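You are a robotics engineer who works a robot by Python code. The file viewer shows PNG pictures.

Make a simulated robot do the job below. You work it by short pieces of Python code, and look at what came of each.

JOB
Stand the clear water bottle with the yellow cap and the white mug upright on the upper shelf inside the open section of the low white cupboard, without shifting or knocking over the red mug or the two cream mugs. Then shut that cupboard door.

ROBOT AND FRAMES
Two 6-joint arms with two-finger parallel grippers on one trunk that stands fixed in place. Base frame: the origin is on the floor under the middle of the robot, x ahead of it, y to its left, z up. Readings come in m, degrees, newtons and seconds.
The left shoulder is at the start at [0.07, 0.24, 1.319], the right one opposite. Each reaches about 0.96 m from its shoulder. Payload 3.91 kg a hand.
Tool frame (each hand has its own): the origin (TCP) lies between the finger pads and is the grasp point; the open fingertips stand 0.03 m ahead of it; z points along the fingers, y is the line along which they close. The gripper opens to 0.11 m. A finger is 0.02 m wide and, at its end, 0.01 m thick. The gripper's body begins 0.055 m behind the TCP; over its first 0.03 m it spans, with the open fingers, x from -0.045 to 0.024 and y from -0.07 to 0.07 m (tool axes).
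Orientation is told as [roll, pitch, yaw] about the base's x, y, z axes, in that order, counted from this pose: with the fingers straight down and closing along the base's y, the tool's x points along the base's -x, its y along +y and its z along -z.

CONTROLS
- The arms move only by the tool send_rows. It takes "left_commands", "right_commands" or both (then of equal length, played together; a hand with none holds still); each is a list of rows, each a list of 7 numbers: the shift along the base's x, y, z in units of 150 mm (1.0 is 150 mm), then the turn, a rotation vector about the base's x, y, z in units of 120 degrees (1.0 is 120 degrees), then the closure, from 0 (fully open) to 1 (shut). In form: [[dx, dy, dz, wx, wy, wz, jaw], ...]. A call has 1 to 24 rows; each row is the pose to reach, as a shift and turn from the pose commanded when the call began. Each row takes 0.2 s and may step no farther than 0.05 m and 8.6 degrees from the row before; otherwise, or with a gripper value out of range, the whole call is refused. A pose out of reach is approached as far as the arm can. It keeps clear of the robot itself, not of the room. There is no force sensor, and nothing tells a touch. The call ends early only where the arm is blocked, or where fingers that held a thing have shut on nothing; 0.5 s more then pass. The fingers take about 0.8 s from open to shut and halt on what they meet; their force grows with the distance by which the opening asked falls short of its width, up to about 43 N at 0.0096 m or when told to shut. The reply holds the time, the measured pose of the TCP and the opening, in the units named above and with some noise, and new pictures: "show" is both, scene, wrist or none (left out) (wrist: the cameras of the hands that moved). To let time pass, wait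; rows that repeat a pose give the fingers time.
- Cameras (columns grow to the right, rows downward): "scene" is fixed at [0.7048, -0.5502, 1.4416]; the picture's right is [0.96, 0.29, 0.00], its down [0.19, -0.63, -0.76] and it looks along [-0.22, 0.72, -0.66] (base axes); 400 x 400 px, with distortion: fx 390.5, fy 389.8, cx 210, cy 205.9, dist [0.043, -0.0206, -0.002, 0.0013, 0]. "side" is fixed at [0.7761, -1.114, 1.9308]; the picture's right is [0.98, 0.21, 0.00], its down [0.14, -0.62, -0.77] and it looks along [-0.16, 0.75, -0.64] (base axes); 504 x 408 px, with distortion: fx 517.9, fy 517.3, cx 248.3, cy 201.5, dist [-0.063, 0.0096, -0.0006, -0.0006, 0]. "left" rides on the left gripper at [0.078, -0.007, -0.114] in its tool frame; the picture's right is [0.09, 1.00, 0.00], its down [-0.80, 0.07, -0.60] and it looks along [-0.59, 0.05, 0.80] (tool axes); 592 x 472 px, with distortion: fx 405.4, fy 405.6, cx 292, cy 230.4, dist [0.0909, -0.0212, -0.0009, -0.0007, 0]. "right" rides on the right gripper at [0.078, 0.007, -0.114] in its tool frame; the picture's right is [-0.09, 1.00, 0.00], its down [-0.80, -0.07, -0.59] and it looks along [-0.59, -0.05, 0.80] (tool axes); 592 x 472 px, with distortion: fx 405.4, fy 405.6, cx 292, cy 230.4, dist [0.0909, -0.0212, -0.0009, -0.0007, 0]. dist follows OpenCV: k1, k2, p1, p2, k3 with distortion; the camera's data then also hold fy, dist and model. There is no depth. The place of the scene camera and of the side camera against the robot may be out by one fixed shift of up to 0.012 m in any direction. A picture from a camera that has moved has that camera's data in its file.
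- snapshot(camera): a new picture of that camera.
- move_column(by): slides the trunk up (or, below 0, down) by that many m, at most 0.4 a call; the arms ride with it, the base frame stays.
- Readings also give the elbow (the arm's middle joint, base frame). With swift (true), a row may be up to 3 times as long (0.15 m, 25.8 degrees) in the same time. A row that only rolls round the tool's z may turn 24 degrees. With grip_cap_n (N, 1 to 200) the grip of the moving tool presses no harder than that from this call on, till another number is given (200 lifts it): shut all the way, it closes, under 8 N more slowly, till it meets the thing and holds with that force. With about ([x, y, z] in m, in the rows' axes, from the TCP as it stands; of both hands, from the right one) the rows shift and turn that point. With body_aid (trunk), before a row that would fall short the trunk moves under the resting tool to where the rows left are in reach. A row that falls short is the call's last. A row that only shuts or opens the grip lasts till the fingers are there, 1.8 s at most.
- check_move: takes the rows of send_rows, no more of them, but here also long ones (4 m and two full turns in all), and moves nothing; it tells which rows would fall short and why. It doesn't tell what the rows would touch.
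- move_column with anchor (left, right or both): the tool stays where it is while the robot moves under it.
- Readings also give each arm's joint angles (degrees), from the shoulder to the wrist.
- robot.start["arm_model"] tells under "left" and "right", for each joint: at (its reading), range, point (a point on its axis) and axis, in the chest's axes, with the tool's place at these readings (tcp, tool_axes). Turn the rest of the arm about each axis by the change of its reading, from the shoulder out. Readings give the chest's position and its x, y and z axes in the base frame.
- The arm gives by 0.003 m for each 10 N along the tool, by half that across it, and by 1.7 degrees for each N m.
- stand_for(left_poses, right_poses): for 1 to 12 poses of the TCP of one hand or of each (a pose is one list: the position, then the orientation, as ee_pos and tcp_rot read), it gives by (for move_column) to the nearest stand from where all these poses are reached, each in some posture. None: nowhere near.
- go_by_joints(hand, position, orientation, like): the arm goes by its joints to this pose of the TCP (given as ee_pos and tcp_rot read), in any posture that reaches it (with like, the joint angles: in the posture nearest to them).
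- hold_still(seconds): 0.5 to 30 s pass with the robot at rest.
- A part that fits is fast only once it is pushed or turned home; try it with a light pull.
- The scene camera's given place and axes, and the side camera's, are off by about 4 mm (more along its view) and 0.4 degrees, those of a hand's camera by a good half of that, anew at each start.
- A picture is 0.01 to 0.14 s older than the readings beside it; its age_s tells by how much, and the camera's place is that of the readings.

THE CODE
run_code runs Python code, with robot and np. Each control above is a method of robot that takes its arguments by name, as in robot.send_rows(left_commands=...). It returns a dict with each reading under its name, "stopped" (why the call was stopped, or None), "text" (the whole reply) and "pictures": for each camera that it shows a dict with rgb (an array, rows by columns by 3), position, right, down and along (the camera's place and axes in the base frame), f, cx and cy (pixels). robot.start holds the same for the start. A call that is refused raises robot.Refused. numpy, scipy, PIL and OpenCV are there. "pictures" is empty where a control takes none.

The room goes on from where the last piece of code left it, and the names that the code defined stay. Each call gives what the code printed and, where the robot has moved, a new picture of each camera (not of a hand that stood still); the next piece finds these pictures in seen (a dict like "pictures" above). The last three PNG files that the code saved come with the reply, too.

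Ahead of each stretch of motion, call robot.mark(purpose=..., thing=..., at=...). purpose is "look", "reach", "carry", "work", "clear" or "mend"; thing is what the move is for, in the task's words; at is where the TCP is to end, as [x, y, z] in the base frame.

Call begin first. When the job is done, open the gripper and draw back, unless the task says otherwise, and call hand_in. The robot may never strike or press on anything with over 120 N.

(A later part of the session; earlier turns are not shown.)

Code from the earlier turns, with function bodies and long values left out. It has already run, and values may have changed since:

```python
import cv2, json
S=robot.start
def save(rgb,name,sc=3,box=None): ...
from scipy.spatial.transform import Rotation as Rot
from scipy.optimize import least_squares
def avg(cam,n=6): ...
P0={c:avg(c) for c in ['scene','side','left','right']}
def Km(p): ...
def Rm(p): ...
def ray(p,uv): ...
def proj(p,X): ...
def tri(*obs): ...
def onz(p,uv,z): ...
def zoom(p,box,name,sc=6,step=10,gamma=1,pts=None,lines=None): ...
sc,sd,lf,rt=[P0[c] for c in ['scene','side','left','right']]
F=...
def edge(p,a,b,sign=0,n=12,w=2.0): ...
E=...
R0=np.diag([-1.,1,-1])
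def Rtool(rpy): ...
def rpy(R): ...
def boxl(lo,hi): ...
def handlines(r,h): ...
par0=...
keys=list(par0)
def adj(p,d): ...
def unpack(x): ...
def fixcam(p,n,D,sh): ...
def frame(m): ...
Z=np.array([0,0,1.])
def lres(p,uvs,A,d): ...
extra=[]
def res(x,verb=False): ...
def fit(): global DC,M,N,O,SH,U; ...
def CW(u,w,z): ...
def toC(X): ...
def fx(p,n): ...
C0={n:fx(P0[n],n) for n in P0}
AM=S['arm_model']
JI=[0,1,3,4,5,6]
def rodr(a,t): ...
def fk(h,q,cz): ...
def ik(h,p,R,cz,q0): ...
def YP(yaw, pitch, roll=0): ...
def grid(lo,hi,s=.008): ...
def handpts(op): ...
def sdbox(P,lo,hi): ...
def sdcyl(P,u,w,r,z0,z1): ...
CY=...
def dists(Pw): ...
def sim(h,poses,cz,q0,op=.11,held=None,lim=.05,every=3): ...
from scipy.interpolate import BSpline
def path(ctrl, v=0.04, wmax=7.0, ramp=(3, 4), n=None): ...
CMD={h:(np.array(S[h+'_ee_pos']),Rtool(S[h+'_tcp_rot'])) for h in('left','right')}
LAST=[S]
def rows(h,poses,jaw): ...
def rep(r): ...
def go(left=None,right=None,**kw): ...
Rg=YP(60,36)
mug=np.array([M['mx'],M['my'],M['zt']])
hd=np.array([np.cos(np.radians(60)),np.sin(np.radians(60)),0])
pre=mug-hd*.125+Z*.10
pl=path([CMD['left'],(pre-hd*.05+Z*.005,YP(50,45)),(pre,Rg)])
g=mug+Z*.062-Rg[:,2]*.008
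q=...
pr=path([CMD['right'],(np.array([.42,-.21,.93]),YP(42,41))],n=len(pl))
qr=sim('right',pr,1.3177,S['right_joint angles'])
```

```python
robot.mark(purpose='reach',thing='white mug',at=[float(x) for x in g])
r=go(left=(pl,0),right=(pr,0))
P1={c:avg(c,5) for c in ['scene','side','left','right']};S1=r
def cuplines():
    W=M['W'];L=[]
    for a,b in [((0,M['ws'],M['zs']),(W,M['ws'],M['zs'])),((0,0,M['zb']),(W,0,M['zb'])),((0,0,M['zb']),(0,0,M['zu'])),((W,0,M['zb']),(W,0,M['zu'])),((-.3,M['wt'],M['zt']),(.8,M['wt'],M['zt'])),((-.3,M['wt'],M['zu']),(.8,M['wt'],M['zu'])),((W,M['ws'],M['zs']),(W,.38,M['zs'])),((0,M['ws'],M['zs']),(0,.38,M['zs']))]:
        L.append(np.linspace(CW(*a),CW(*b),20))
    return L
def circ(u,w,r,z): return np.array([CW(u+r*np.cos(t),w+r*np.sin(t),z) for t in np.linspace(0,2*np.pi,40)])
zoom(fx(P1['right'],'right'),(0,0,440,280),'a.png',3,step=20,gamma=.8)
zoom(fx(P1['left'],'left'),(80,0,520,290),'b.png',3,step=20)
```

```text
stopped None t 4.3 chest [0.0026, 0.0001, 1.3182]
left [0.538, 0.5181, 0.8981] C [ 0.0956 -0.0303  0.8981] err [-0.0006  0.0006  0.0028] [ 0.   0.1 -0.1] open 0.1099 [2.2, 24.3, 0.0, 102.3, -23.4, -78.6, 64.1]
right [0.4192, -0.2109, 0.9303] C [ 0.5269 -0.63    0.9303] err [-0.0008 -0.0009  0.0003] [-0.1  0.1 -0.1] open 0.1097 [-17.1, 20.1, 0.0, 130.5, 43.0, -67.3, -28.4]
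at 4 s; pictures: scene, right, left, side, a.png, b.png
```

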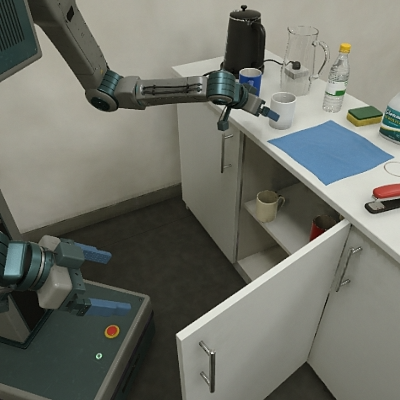

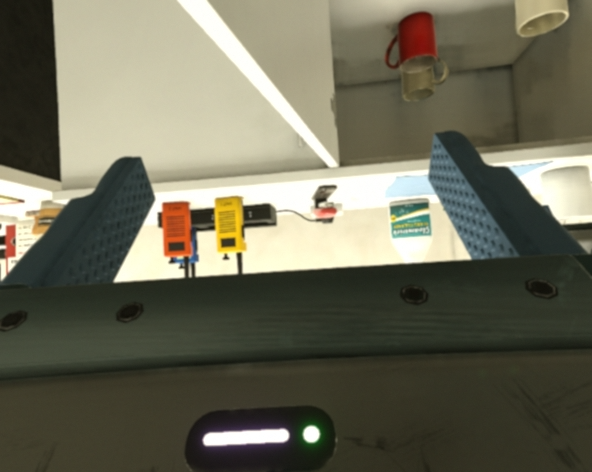

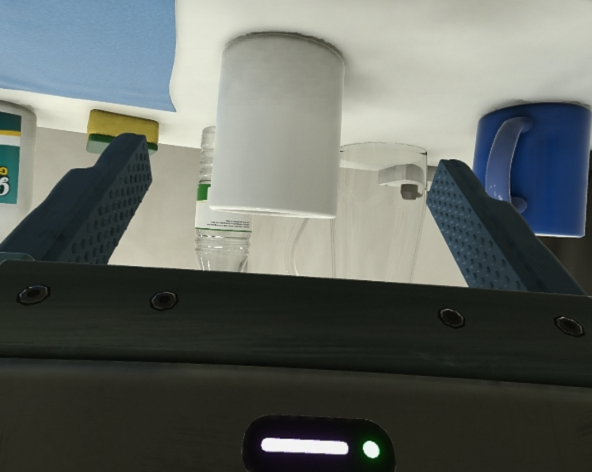

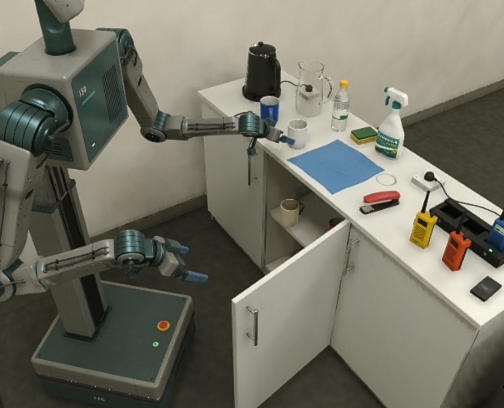

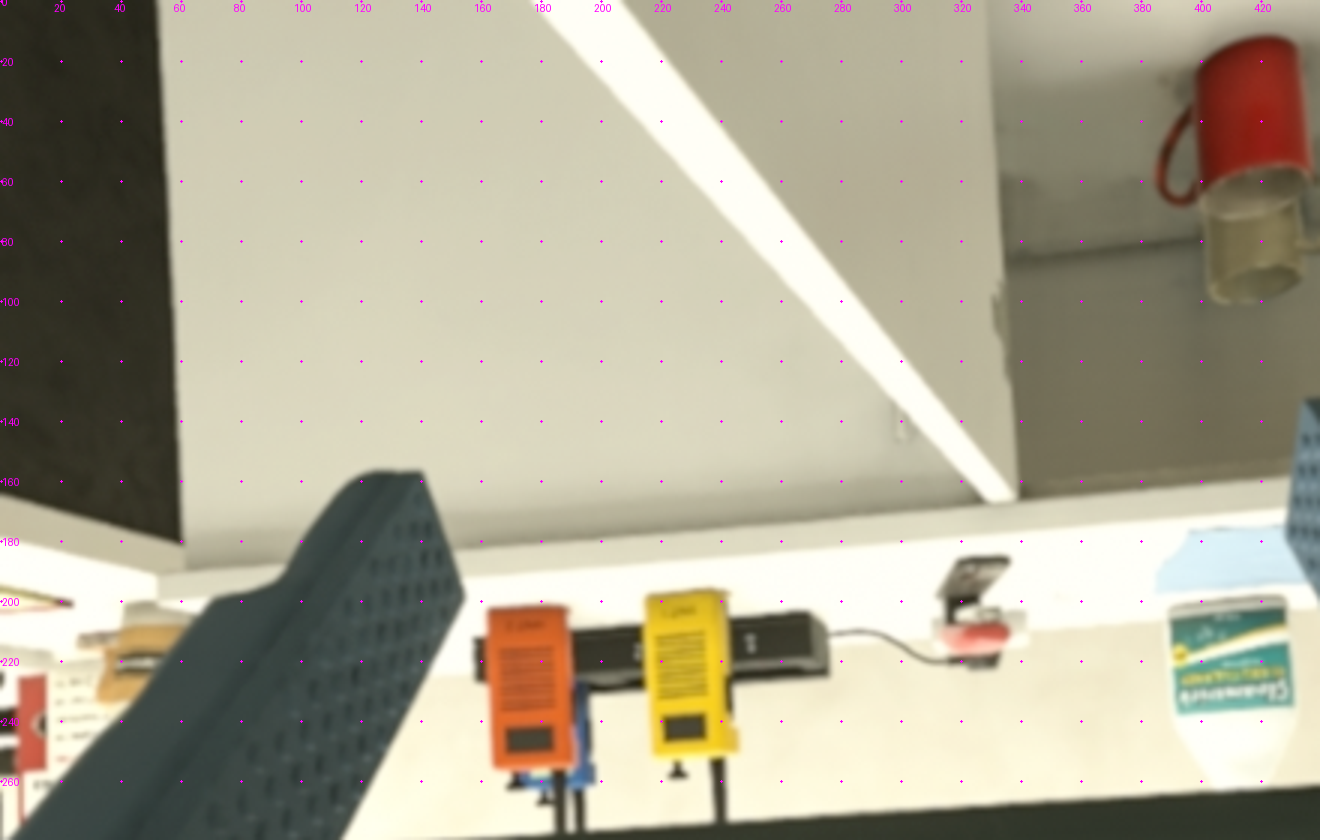

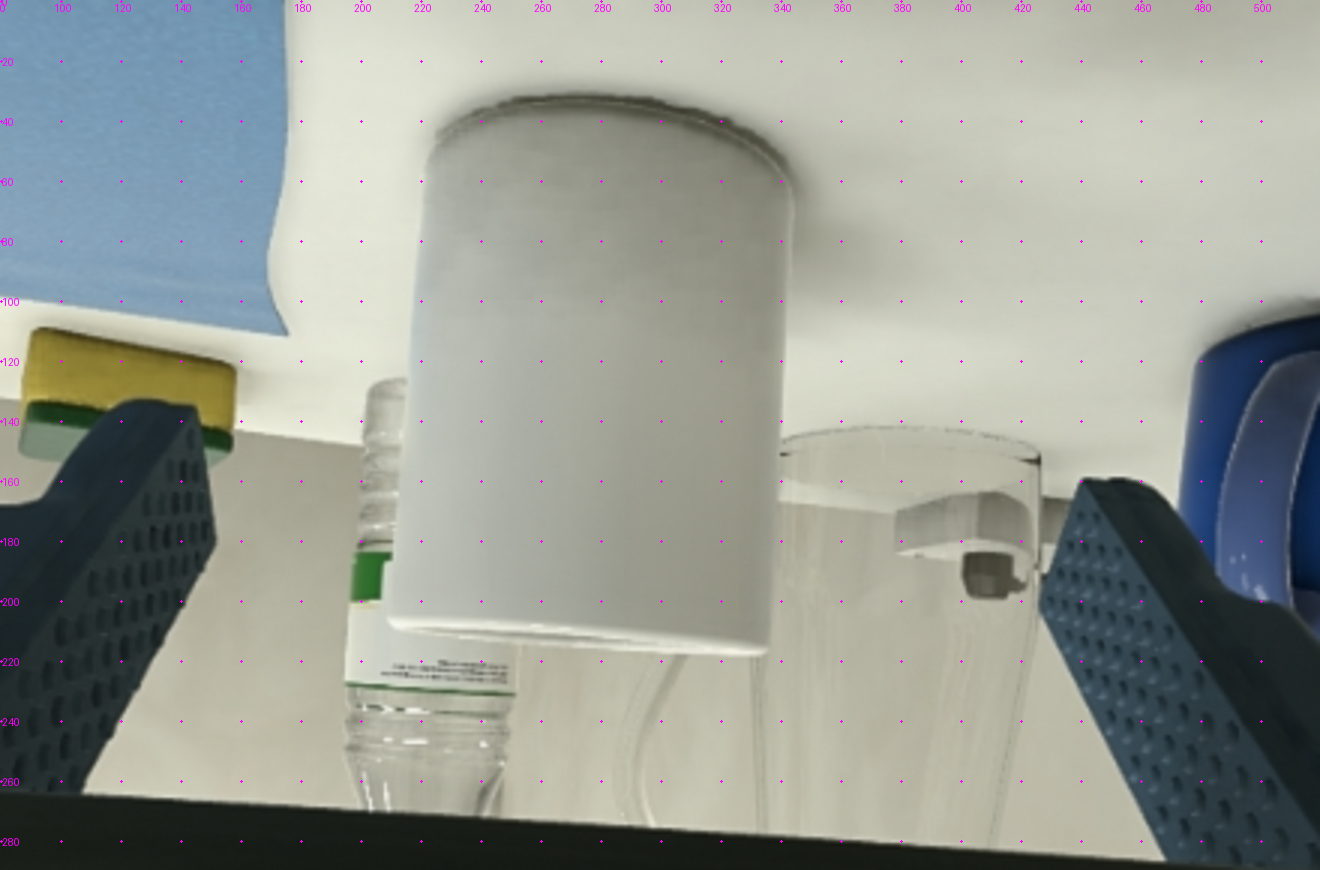

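```python
mc=toC(mug)
L=cuplines()
for k in ['cream1','red','cream2']: L+=[circ(*CY[k][:2],.04,M['zs']),circ(*CY[k][:2],.04,M['zs']+.095)]
L+=[circ(mc[0],mc[1],.039,M['zt']),circ(mc[0],mc[1],.039,M['mz'])]+[circ(.0655,.3073,.029,z) for z in(M['zt'],.88,.92)]
zoom(fx(P1['right'],'right'),(300,0,592,250),'a.png',4.5,step=10,gamma=.9,lines=L)
zoom(fx(P1['left'],'left'),(160,10,380,280),'b.png',4.5,step=10,lines=L)
zoom(fx(P1['scene'],'scene'),(190,40,360,150),'c.png',8,lines=L+handlines(r,'left'),gamma=.8)
```

```text
at 4 s; pictures: a.png, b.png, c.png
```

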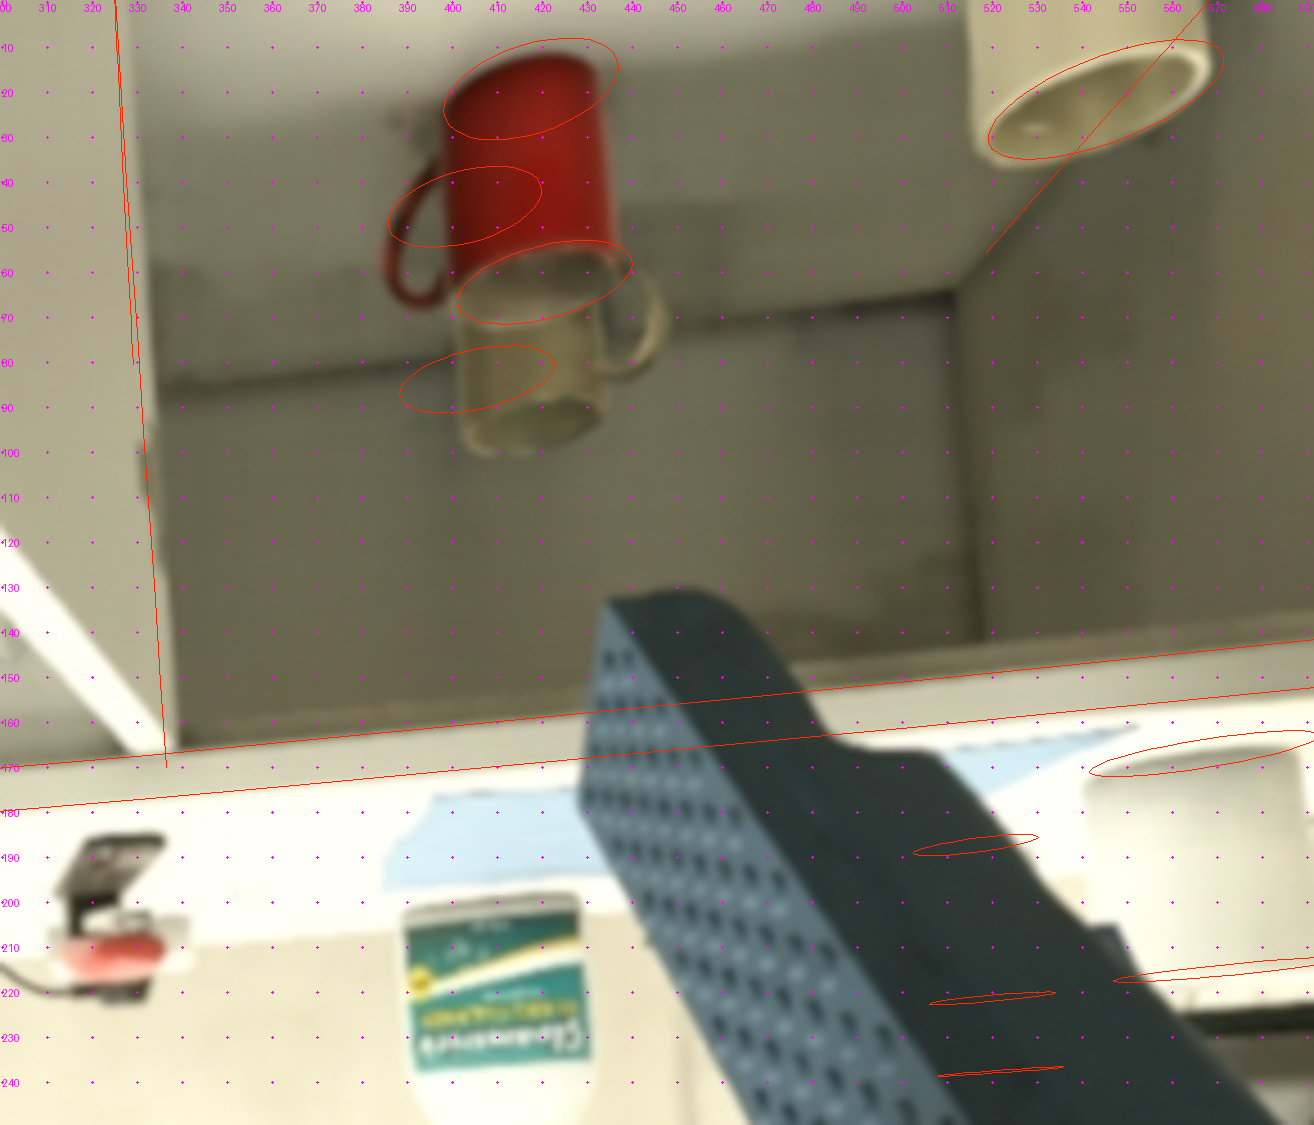

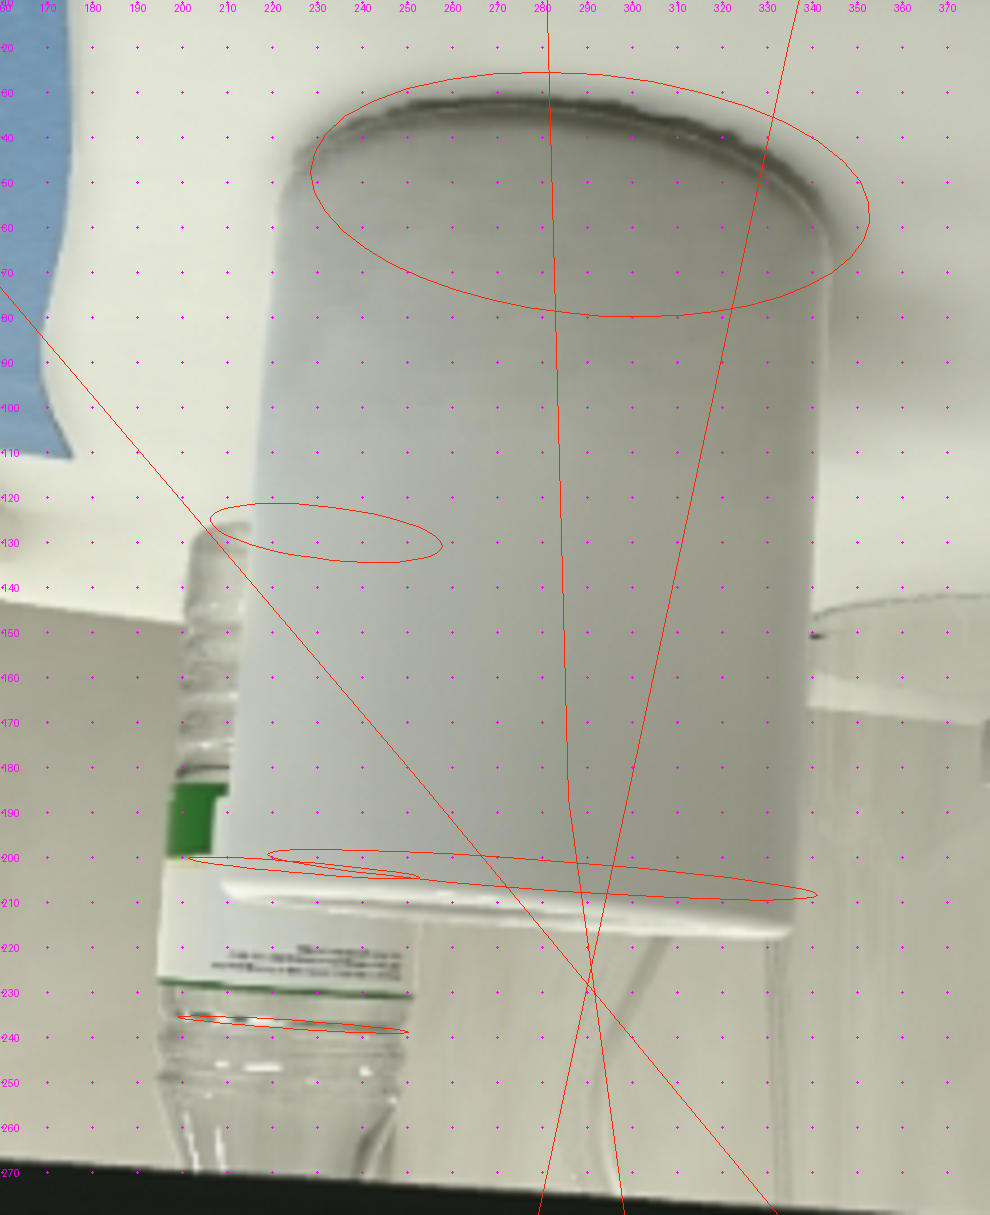

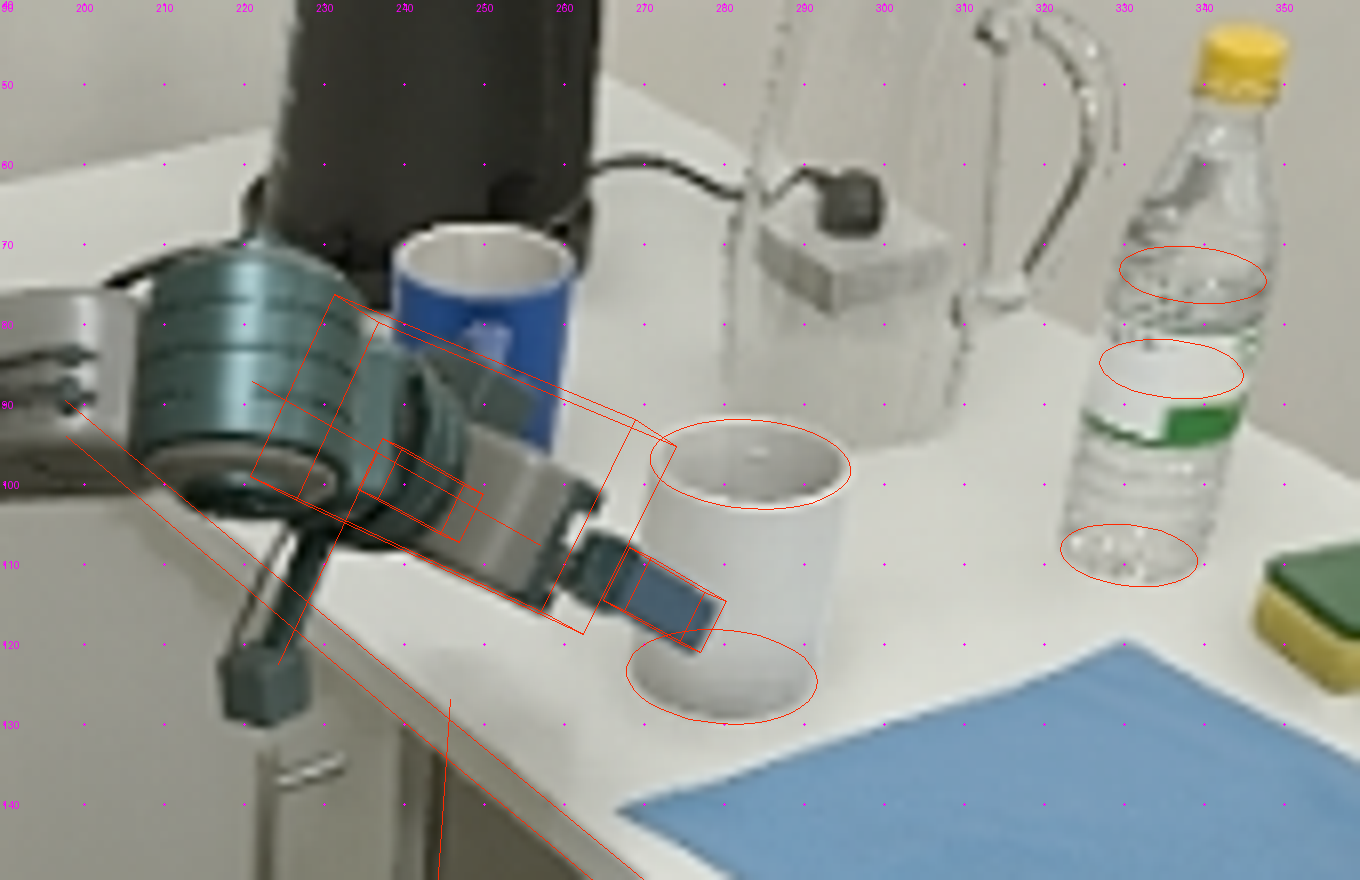

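```python
par0.update(M);par0.update(mr=.039,br=.03,ru=.305,rw=.137,rz=.528,fw=.01,fz=.03);keys=list(par0)
l1,r1=P1['left'],P1['right']
E1={'mL':edge(l1,(219,80),(215.5,120),0,n=4),'mR':edge(l1,(343,80),(339.5,140),0,n=4),'bL':edge(l1,(197,186),(195,226),0,n=4),'bR':edge(l1,(252.5,217),(251.5,228),0,n=3),
 'tu':edge(r1,(160,191),(420,168.5),1),'tl':np.vstack([edge(r1,(345,165.5),(425,158),1,n=5),edge(r1,(490,152),(585,141.5),1,n=5)]),'din':edge(r1,(210,4),(333,159),1),'dout':edge(r1,(180,4),(320,160),-1)}
print({k:len(v) for k,v in E1.items()})
def sil(p,uvs,c,rad):
    out=[]
    for uv in uvs:
        o,d=ray(p,uv);d2=d[:2]/np.linalg.norm(d[:2]);v=np.array(c[:2])-o[:2];out.append((abs(v[0]*d2[1]-v[1]*d2[0])-rad)/np.linalg.norm(v)*p['f'])
    return np.array(out)*min(1,(2/len(out))**.5)
def ex1(m,D,sh,X):
    O,U,N=frame(m);l=fixcam(l1,'left',D,sh);rr=fixcam(r1,'right',D,sh);s=fixcam(sc,'scene',D,sh);r={}
    a=np.radians(m['da']);dd=np.array([np.cos(a),np.sin(a),0]);dn=np.array([np.sin(a),-np.cos(a),0]);Dp=np.array([m['dx'],m['dy'],m['dzt']])
    for k in('mL','mR'): r[k]=sil(l,E1[k],(m['mx'],m['my']),m['mr'])/.8
    for k in('bL','bR'): r[k]=sil(l,E1[k],(m['bx'],m['by']),m['br'])/.8
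    r['ms']=sil(s,[(269.5,110),(293.6,110)],(m['mx'],m['my']),m['mr'])/.5
    r['mrim']=(proj(l,[m['mx'],m['my'],m['mz']])[0]-(272,212.3))/1.2
    r['c4']=(proj(l,[m['c4x'],m['c4y'],m['zt']+.001])[0]-(175.7,111.5))/.8
    v=np.array([m['mx'],m['my'],0])-l['position']*[1,1,0];v/=np.linalg.norm(v)
    r['mfoot']=(proj(l,np.array([m['mx'],m['my'],m['zt']])-v*(m['mr']-.002))[0,1:]-31.5)/2
    r['tu']=lres(rr,E1['tu'],X(0,m['wt'],m['zt']),U)/.6;r['tl']=lres(rr,E1['tl'],X(0,m['wt'],m['zu']),U)/.6
    r['din']=lres(rr,E1['din'],Dp,dd)/1;r['dout']=lres(rr,E1['dout'],Dp+dn*m['dt'],dd)/1
    r['cr']=(proj(rr,[m['cmx'],m['cmy'],m['cmz']])[0]-(542,23))/1
    r['red']=np.r_[proj(rr,X(m['ru'],m['rw'],m['rz']))[0]-(418.3,63.5),proj(s,X(m['ru'],m['rw'],m['rz']))[0]-(324,221.5)]/1
    for h,p0,uvs in(('left',lf,[(144.5,135),(151.5,180),(440,159.5),(426,201)]),('right',rt,[(140.5,157),(154.5,198.5),(434.3,132.5),(427.7,178)])):
        c=fixcam(p0,h,D,sh);Rr=Rtool(S[h+'_tcp_rot']);T=np.array([[m['fw'],-.055,m['fz']],[-m['fw'],-.055,m['fz']],[m['fw'],.055,m['fz']],[-m['fw'],.055,m['fz']]])
        tcp=p0['position']-Rr@np.array([.078,-.007 if h=='left' else .007,-.114])
        r['tips',h]=(proj(c,tcp+T@Rr.T)-uvs).ravel()/2
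    r['fp']=np.array([m['fw']-.01,m['fz']-.03])/.001
    return r
extra[:]=[ex1];fit()
R1=fx(r1,'right');L1=fx(l1,'left')
print('mug',toC([M['mx'],M['my'],M['mz']]),'bottle',toC([M['bx'],M['by'],M['bz']]),'cream',toC([M['cmx'],M['cmy'],M['cmz']]),'cream2',toC(onz(R1,(418,94.5),M['cmz'])),'back',toC(onz(R1,(512,64),M['zs'])))
def onw(p,uv,w):
    o,d=ray(p,uv);return toC(o+d*(w-(o-O)@N)/(d@N))
for w in (.1,.137,.17): print('red handle',onw(R1,(385,59),w))
print('door inner hinge edge',onw(R1,(339,165),-.01),onw(R1,(329,0),-.01),'rail',onw(R1,(520,143.5),0),onw(R1,(380,158),0))
for uv in [(203,183),(223,229.5),(223,245),(223,255),(222,270)]: print(uv,onw(L1,uv,.28))
zoom(r1,(300,0,592,250),'a.png',4.5,step=10,gamma=.8)
zoom(r1,(520,150,592,240),'b.png',8,step=10,gamma=2.5)
```

```text
{'mL': 4, 'mR': 4, 'bL': 4, 'bR': 3, 'tu': 12, 'tl': 10, 'din': 12, 'dout': 12}
('left', 4) [ 1.7 -0.3]
('right', 5) [-1.3  1.3]
('right', 6) [-1.  -1.6]
('scene', 12) [-0.3 -1.6]
c4 [ 0.4 -2. ]
mfoot [-1.9]
('prior', 'scene') [-0.2 -1.  -0.2  0.5 -1.2 -1. ]
('prior', 'side') [ 0.3  1.2 -0.1 -1.  -0.6 -0.1]
('prior', 'right') [ 1.   1.2  0.5  1.4 -0.7  0.5]
th=45.0713(0.0972) Ox=0.4932(0.0016) Oy=0.6068(0.0023) W=0.5019(0.0044) zb=0.0942(0.0048) zs=0.4345(0.0035) ws=0.0141(0.0018) zt=0.7993(0.0012) zu=0.7817(0.0013) wt=-0.0309(0.0021) dx=0.5303(0.0009) dy=-0.1867(0.0006) da=55.0367(0.0940) dt=0.0178(0.0004) dzt=0.7760(0.0010) dzb=0.0764(0.0031) dL=0.5207(0.0033) hx=0.4128(0.0010) hy=0.6104(0.0021) hz1=0.7385(0.0026) hz0=0.5722(0.0029) ha=0.0454(0.0018) hb=0.0546(0.0017) c1x=0.5793(0.0017) c1y=0.5026(0.0032) c2x=0.7698(0.0016) c2y=0.3253(0.0026) c3x=0.9496(0.0019) c3y=0.5182(0.0033) c4x=0.7603(0.0019) c4y=0.6946(0.0025) cmx=0.5963(0.0015) cmy=0.5664(0.0016) cmz=0.5299(0.0023) lx=0.4728(0.0017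) ly=0.6020(0.0025) bx=0.7557(0.0017) by=0.7750(0.0028) bz=1.0139(0.0020) mx=0.6024(0.0010) my=0.6188(0.0020) mz=0.8950(0.0010) mr=0.0381(0.0005) br=0.0317(0.0006) ru=0.3080(0.0032) rw=0.1321(0.0068) rz=0.5344(0.0042) fw=0.0095(0.0003) fz=0.0288(0.0011)
{'scene': array([-0.0006, -0.003 , -0.001 ,  0.0023, -0.0061, -0.0048]), 'side': array([ 0.0009,  0.0037, -0.0003, -0.0048, -0.003 , -0.0006]), 'left': array([-0.0002,  0.0008,  0.002 ,  0.0033, -0.0005,  0.0008]), 'right': array([ 0.0017,  0.002 ,  0.0013,  0.0039, -0.0019,  0.0014])} [ 0.0012 -0.0018  0.0005]
mug [0.0688 0.0855 0.895 ] bottle [0.067  0.3044 1.0139] cream [0.1015 0.0441 0.5299] cream2 [0.2724 0.319  0.5299] back [-0.0066  0.4302  0.4345]
red handle [0.382  0.1    0.5304]
red handle [0.3765 0.137  0.5126]
red handle [0.3717 0.17   0.4966]
door inner hinge edge [ 0.4955 -0.01    0.7727] [ 0.4935 -0.01    0.4588] rail [ 0.1774 -0.      0.7636] [0.4187 0.     0.7645]
(203, 183) [0.0952 0.28   0.8643]
(223, 229.5) [0.0709 0.28   0.912 ]
(223, 245) [0.0697 0.28   0.9287]
(223, 255) [0.069  0.28   0.9396]
(222, 270) [0.0688 0.28   0.9558]
at 4 s; pictures: a.png, b.png
```

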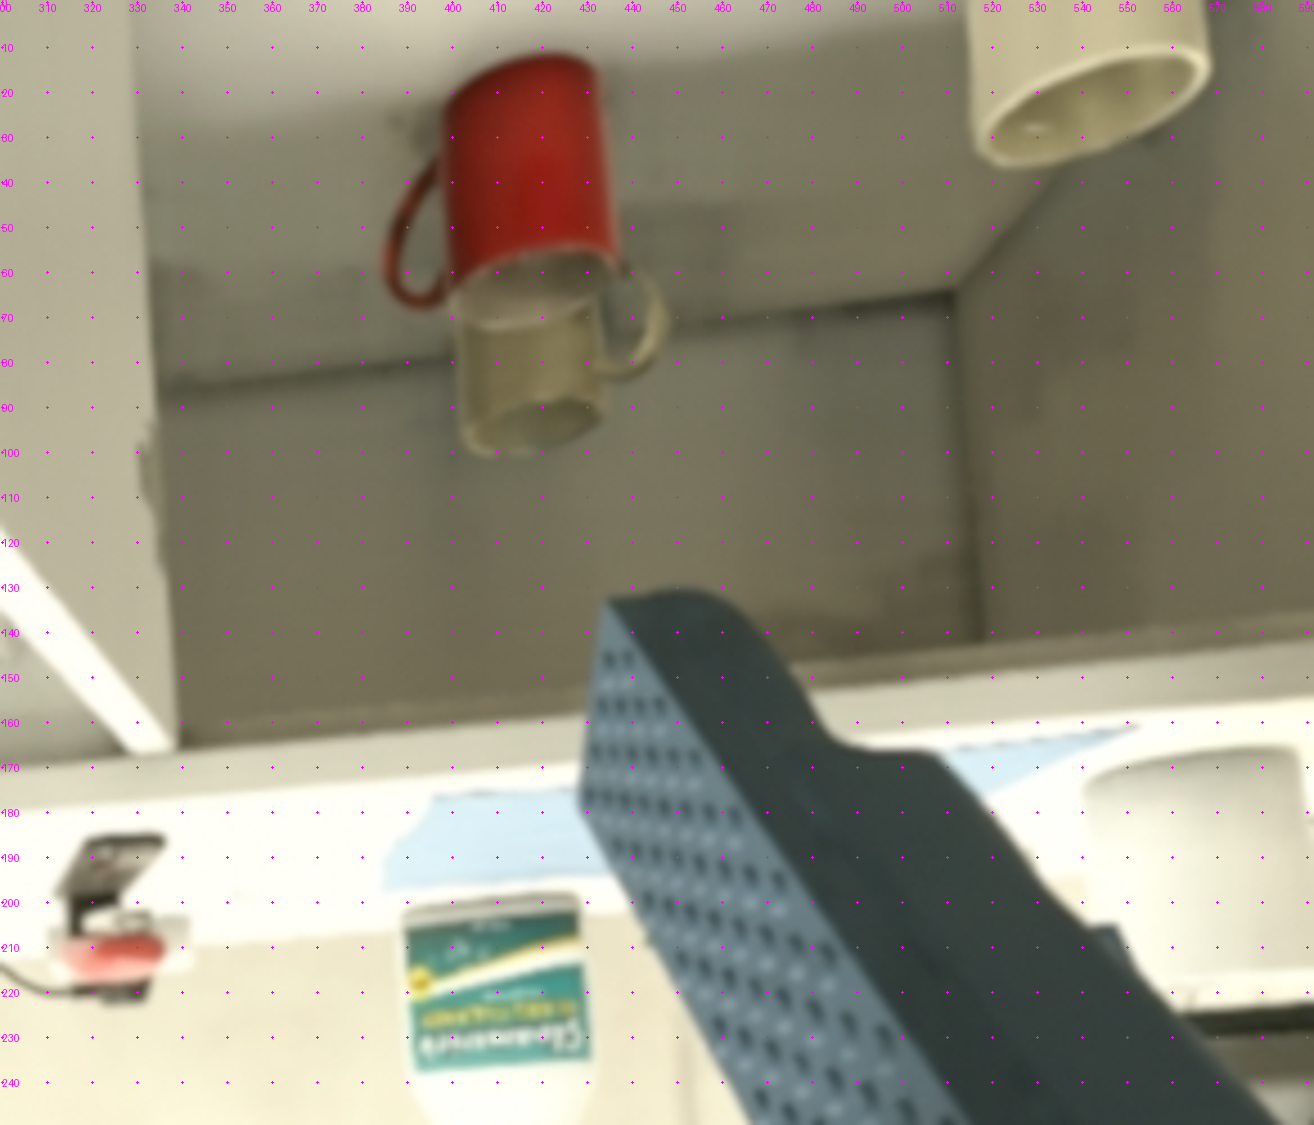

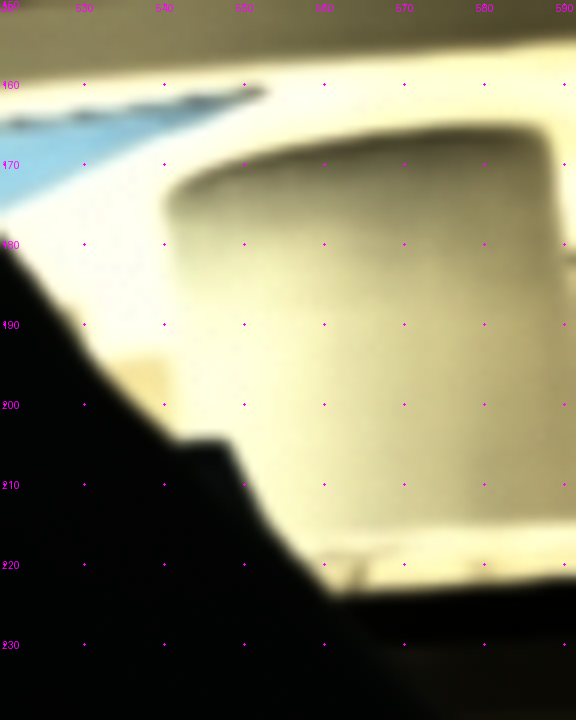

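```python
mug=np.array([M['mx'],M['my'],M['zt']]);mc=toC(mug)
CY.update(red=(.308,.132,.04,.43,.535),redH=(.362,.137,.018,.45,.53),cream2=(.272,.319,.04,.43,.53),bottle=(.067,.3044,.032,.79,1.014),mug=(mc[0],mc[1],.0385,.8,.895))
def hdg(y): return np.array([np.cos(np.radians(y)),np.sin(np.radians(y)),0])
Rg=YP(70,36);g=mug+Z*.061-Rg[:,2]*.007
pl=path([CMD['left'],(mug-hdg(67)*.06+Z*.08,YP(67,36)),(g,Rg)],v=.028,ramp=(2,3))
q=sim('left',pl,1.318,LAST[0]['left_joint angles'],every=2)
robot.mark(purpose='reach',thing='white mug',at=[float(x) for x in g])
r=go(left=(pl+[pl[-1]],[0]*len(pl)+[1]),grip_cap_n=30)
```

```text
0 [ 0.094 -0.02   0.892] [  4.  24.  99. -24. -78.  65.] dq 3 
2 [0.088 0.023 0.881] [  9.  25.  90. -25. -76.  68.] dq 5 
4 [0.077 0.064 0.869] [ 14.  26.  80. -25. -73.  70.] dq 4 
6 [0.071 0.08  0.864] [ 16.  26.  76. -25. -72.  71.] dq 1 
[(('body', 'mug'), (0.011, 6)), (('finger', 'mug'), (0.015, 4)), (('wrist', 'mug'), (0.031, 6)), (('finger', 'top'), (0.039, 6)), (('cam', 'top'), (0.048, 6))]
stopped None t 8.0 chest [0.0029, 0.0002, 1.3182]
left [0.5985, 0.6139, 0.8651] C [0.0695 0.0793 0.8651] err [-0.0019  0.0005  0.0007] [-0.1  0.1 -0.1] open 0.0772 [15.3, 26.9, 0.0, 77.5, -24.0, -72.0, 70.8]
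right [0.4194, -0.2111, 0.93] C [ 0.5254 -0.6312  0.93  ] err [-0.0006 -0.0011  0.    ] [-0.2  0.1 -0.4] open 0.1097 [-17.1, 20.1, 0.0, 130.4, 43.1, -67.3, -28.4]
at 8 s; pictures: scene, left, side
```

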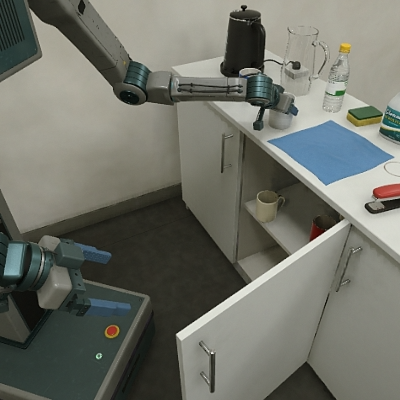

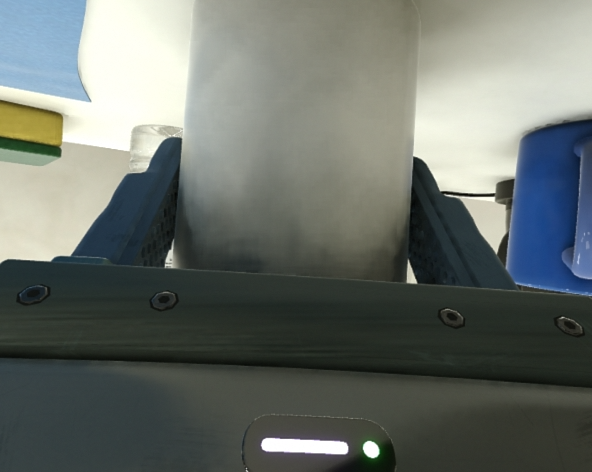

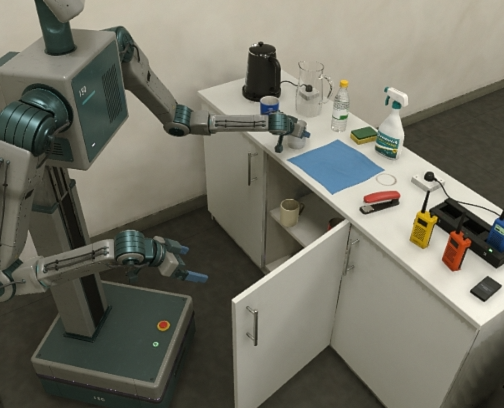

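```python
Sg=r;pg=np.array(r['left_ee_pos']);Rgm=Rtool(r['left_tcp_rot'])
mug_t=Rgm.T@(mug-pg);up_t=Rgm.T@Z
CY.pop('mug',None)
hp=np.vstack([[mug+.039*hdg(a)+Z*z for a in range(0,360,15) for z in np.linspace(0,.096,7)],[mug+rr*hdg(a)+Z*z for a in (72,80,87,94) for rr in(.055,.072) for z in(.02,.05,.08)]])
held=(hp-pg)@Rgm
def mp(u,w,z,yaw):
    R=YP(yaw,36);return (CW(u,w,z)-R@mug_t,R)
pl=path([CMD['left'],(g+Z*.04,Rg),mp(.16,-.09,.84,50),mp(.35,-.14,.82,28)],v=.04,ramp=(3,3))
q=sim('left',pl,1.318,r['left_joint angles'],op=.077,held=held)
p,R=pl[-1]
for dz in(.1,.2,.32): sim('left',[(p-Z*dz,R)],1.318-dz,q,op=.077,held=held)
sim('left',[mp(.42,.066,.4345,28)],.998,q,op=.095,held=held)
sim('left',[(CW(.2,-.1,.8),YP(40,20)),(CW(.15,-.08,.92),YP(45,20)),(CW(.067,.3,.915),YP(45,20))],.998,q,every=1)
```

```text
0 [0.072 0.078 0.876] [ 16.  27.  78. -24. -73.  70.] dq 1 
3 [ 0.112 -0.002  0.905] [  8.  23.  97. -24. -78.  63.] dq 6 
6 [ 0.187 -0.082  0.901] [  4.  11. 105. -30. -73.  51.] dq 5 
9 [ 0.287 -0.127  0.892] [  6.  -2. 102. -33. -63.  37.] dq 4 
12 [ 0.346 -0.145  0.886] [  8.  -8.  98. -34. -58.  31.] dq 1 
[(('held', 'top'), (0.011, 0)), (('held', 'L'), (0.045, 0))]
0 [ 0.346 -0.145  0.786] [  8.  -8.  98. -34. -58.  31.] dq 0 
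[(('held', 'top'), (0.037, 0))]
0 [ 0.346 -0.145  0.686] [  8.  -8.  98. -34. -58.  31.] dq 0 
[]
0 [ 0.346 -0.145  0.566] [  8.  -8.  98. -34. -58.  31.] dq 0 
[]
0 [0.416 0.061 0.5  ] [ 39.   4.  41. -34. -35.  48.] dq 57 
[(('held', 'shelf'), (-0.0, 0)), (('finger', 'redH'), (0.014, 0)), (('finger', 'R'), (0.022, 0)), (('finger', 'red'), (0.026, 0)), (('body', 'R'), (0.028, 0)), (('held', 'redH'), (0.031, 0)), (('body', 'door'), (0.032, 0)), (('finger', 'door'), (0.039, 0)), (('finger', 'shelf'), (0.04, 0)), (('held', 'R'), (0.043, 0)), (('body', 'red'), (0.049, 0))]
0 [ 0.2 -0.1  0.8] [ 12.  11. 127. -30. -81.  31.] dq 29 
1 [ 0.15 -0.08  0.92] [  27.   25.  132.  -21. -103.   29.] dq 21 
2 [0.067 0.3   0.915] [ 53.  42.  60.  -0. -52.  26.] dq 72 
[(('body', 'bottle'), (0.009, 2)), (('finger', 'bottle'), (0.023, 2)), (('finger', 'jugH'), (0.024, 2)), (('finger', 'top'), (0.032, 0)), (('fore', 'top'), (0.035, 2)), (('wrist', 'bottle'), (0.04, 2)), (('finger', 'jug'), (0.049, 2))]
at 8 s; pictures: none, as the robot has not moved
```

```python
pl=path([CMD['left'],(g+Z*.04,Rg),mp(.16,-.095,.84,50),mp(.35,-.15,.82,28)],v=.04,ramp=(3,3))
robot.mark(purpose='carry',thing='white mug',at=[float(x) for x in mp(.42,.066,.4345,28)[0]])
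r=go(left=(pl,1))
P2={c:avg(c,3) for c in ['scene','side','left','right']};S2=r
def column(by,**kw):
    r=robot.move_column(by=by,**kw)
    for h in CMD:
        if kw.get('anchor') not in (h,'both'): CMD[h]=(CMD[h][0]+Z*by,CMD[h][1])
    rep(r);return r
if r['stopped'] is None and r['left_opening']>.07: r=column(-.32)
P3={c:avg(c,5) for c in ['scene','side','left','right']};S3=r
def muglines(r):
    R=Rtool(r['left_tcp_rot']);c=toC(np.array(r['left_ee_pos'])+R@mug_t);return [circ(c[0],c[1],.039,c[2]),circ(c[0],c[1],.039,c[2]+.096)]
def shelflines():
    L=cuplines()
    for k in ['cream1','red','cream2']: L+=[circ(*CY[k][:2],.039,M['zs']),circ(*CY[k][:2],.039,CY[k][4])]
    return L
zoom(fx(P3['right'],'right'),(300,60,592,280),'a.png',4.5,step=10,gamma=.9,lines=shelflines()+muglines(r))
zoom(fx(P2['scene'],'scene'),(200,120,340,230),'b.png',8,lines=muglines(S2))
zoom(fx(P3['scene'],'scene'),(190,180,350,300),'c.png',8,gamma=.8)
```

```text
stopped None t 11.4 chest [0.0028, -0.0014, 1.3185]
left [0.6263, 0.2511, 0.8855] C [ 0.3454 -0.1579  0.8855] err [-0.0025 -0.0013 -0.0003] [-0.1  0.2  0. ] open 0.0772 [6.8, -9.2, 0.0, 99.4, -34.5, -57.8, 30.3]
right [0.4202, -0.2109, 0.9292] C [ 0.5258 -0.6305  0.9292] err [ 0.0002 -0.0009 -0.0008] [-0.2  0.1 -0.3] open 0.1097 [-17.1, 20.1, 0.0, 130.4, 43.1, -67.3, -28.4]
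stopped None t 15.9 chest [0.0021, 0.0001, 0.9971]
left [0.6275, 0.2531, 0.5669] C [ 0.3449 -0.1556  0.5669] err [-0.0013  0.0007  0.0011] [-0.  -0.1 -0.2] open 0.0772 [6.8, -9.2, 0.0, 99.4, -34.7, -57.5, 30.4]
right [0.4206, -0.2112, 0.6108] C [ 0.5263 -0.6305  0.6108] err [ 0.0006 -0.0012  0.0008] [-0.2  0.1 -0.3] open 0.1097 [-16.9, 20.1, 0.0, 130.4, 43.1, -67.4, -28.3]
at 16 s; pictures: scene, right, left, side, a.png, b.png, c.png
```

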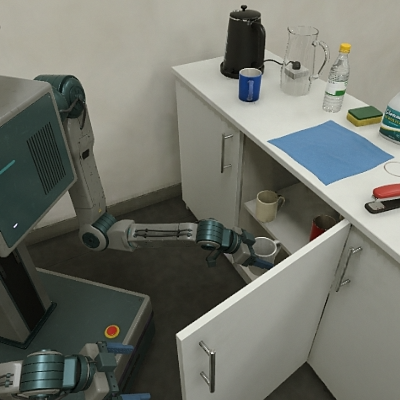

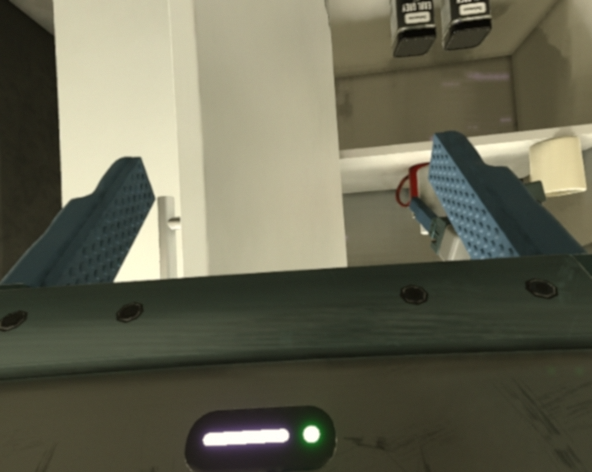

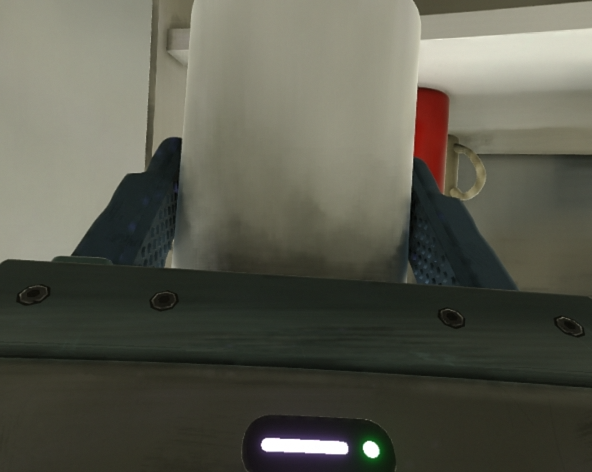

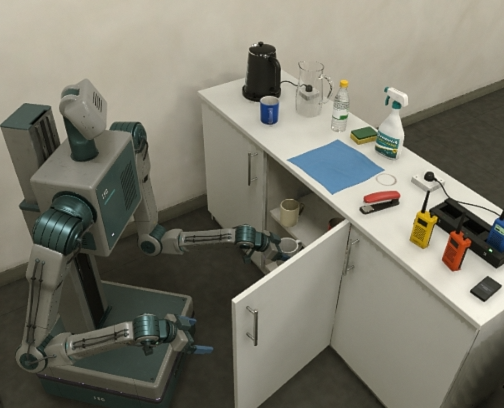

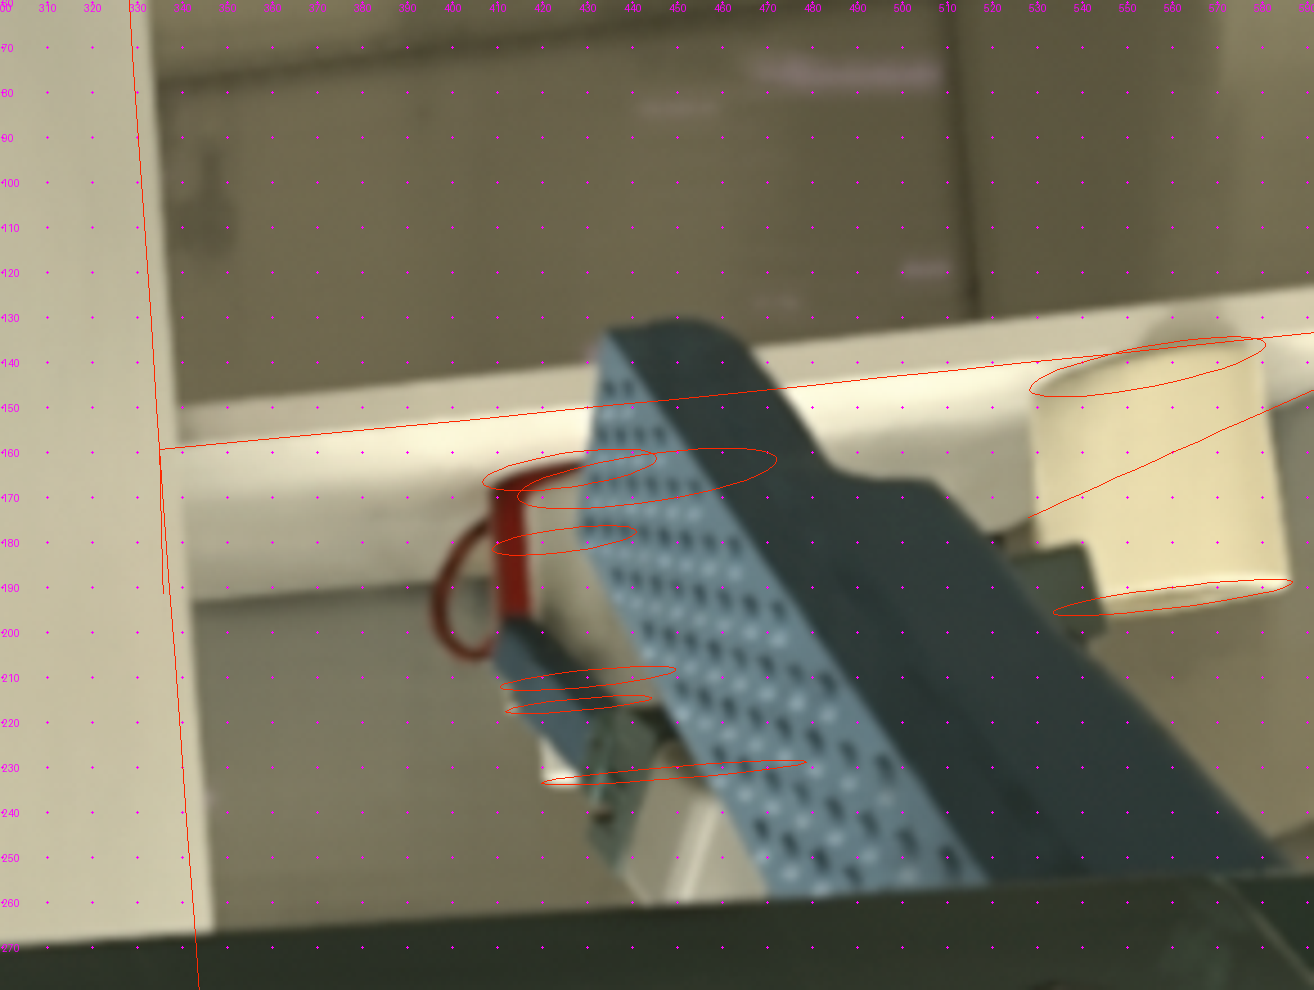

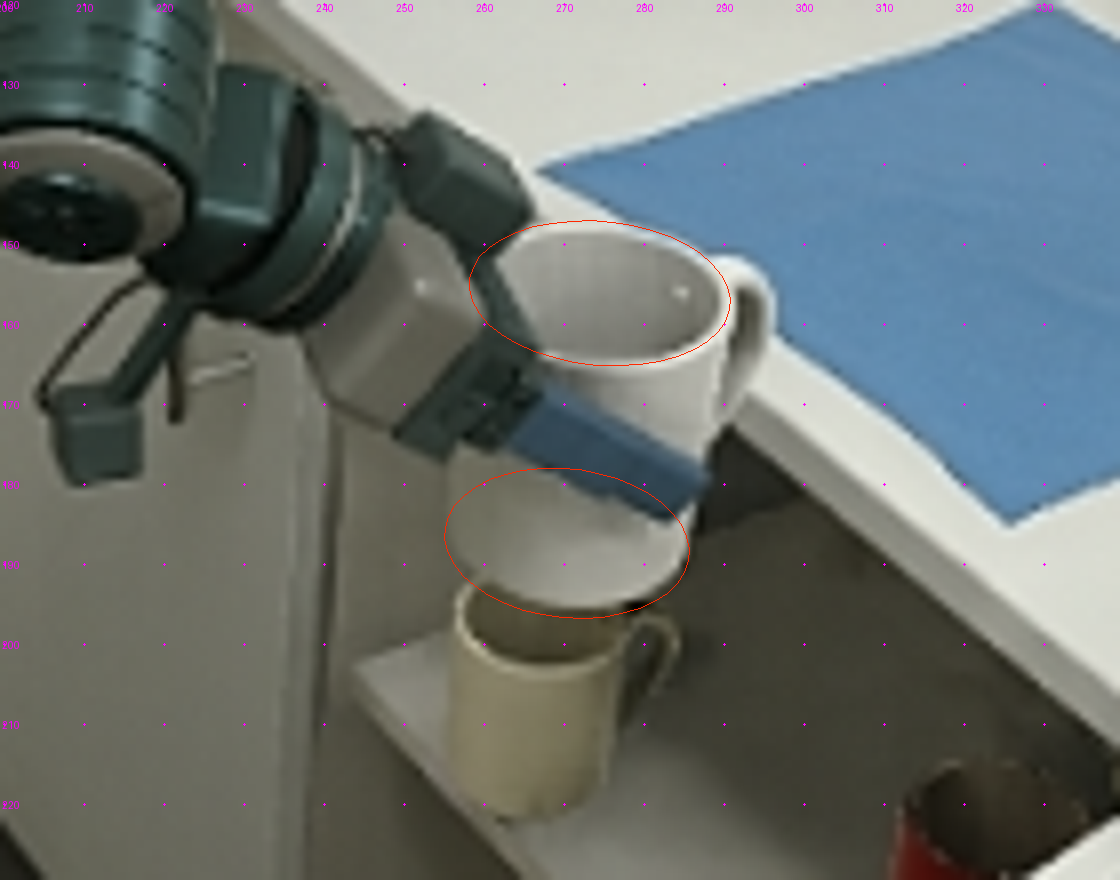

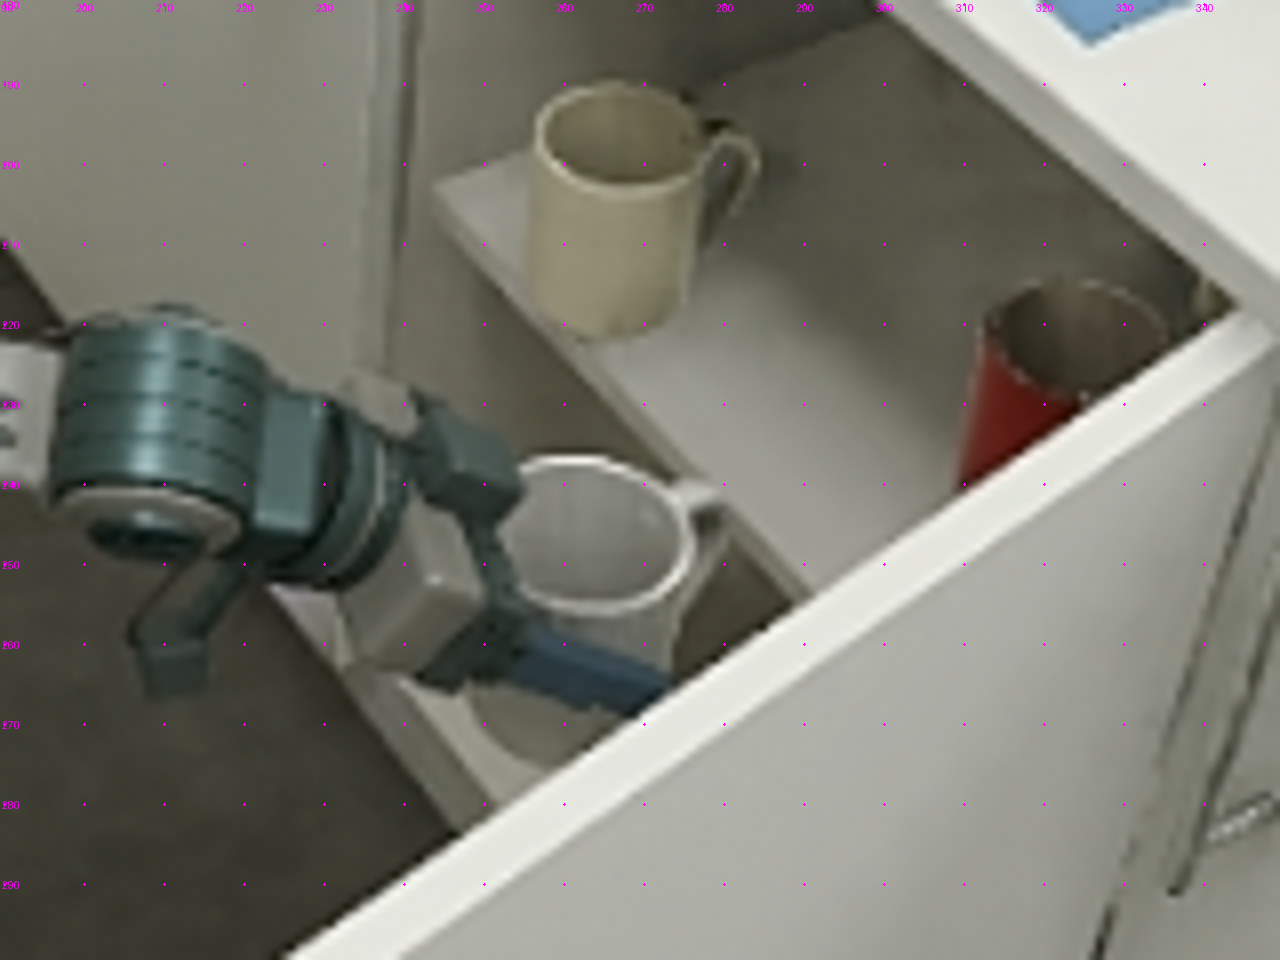

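```python
l3,r3=P3['left'],P3['right']
zoom(fx(l3,'left'),(120,0,592,220),'a.png',3,step=10,lines=shelflines())
zoom(fx(l3,'left'),(130,0,230,140),'b.png',7,step=10)
zoom(fx(P2['left'],'left'),(0,0,592,290),'c.png',2,step=20)
print('red handle tip',toC(tri((fx(r1,'right'),(384.7,59)),(fx(r3,'right'),(395.3,194)))[0]))
c2=toC(np.array(S2['left_ee_pos'])+Rtool(S2['left_tcp_rot'])@mug_t);c3=toC(np.array(S3['left_ee_pos'])+Rtool(S3['left_tcp_rot'])@mug_t)
for h in(.06,.07,.08): print(toC(onz(fx(sc,'scene'),(296.5,158),c2[2]+h))-c2,toC(onz(fx(sc,'scene'),(281,244),c3[2]+h))-c3)
for h in(.06,.07): print('cream handle',toC(onz(fx(lf,'left'),(395,219),M['zs']+h)))
```

```text
red handle tip [0.3677 0.1959 0.4839]
[-0.0069  0.0786  0.06  ] [-0.0066  0.0747  0.06  ]
[0.0041 0.0681 0.07  ] [0.0005 0.068  0.07  ]
[0.0152 0.0575 0.08  ] [0.0076 0.0613 0.08  ]
cream handle [0.115  0.1251 0.4945]
cream handle [0.1129 0.1178 0.5045]
at 16 s; pictures: a.png, b.png, c.png
```

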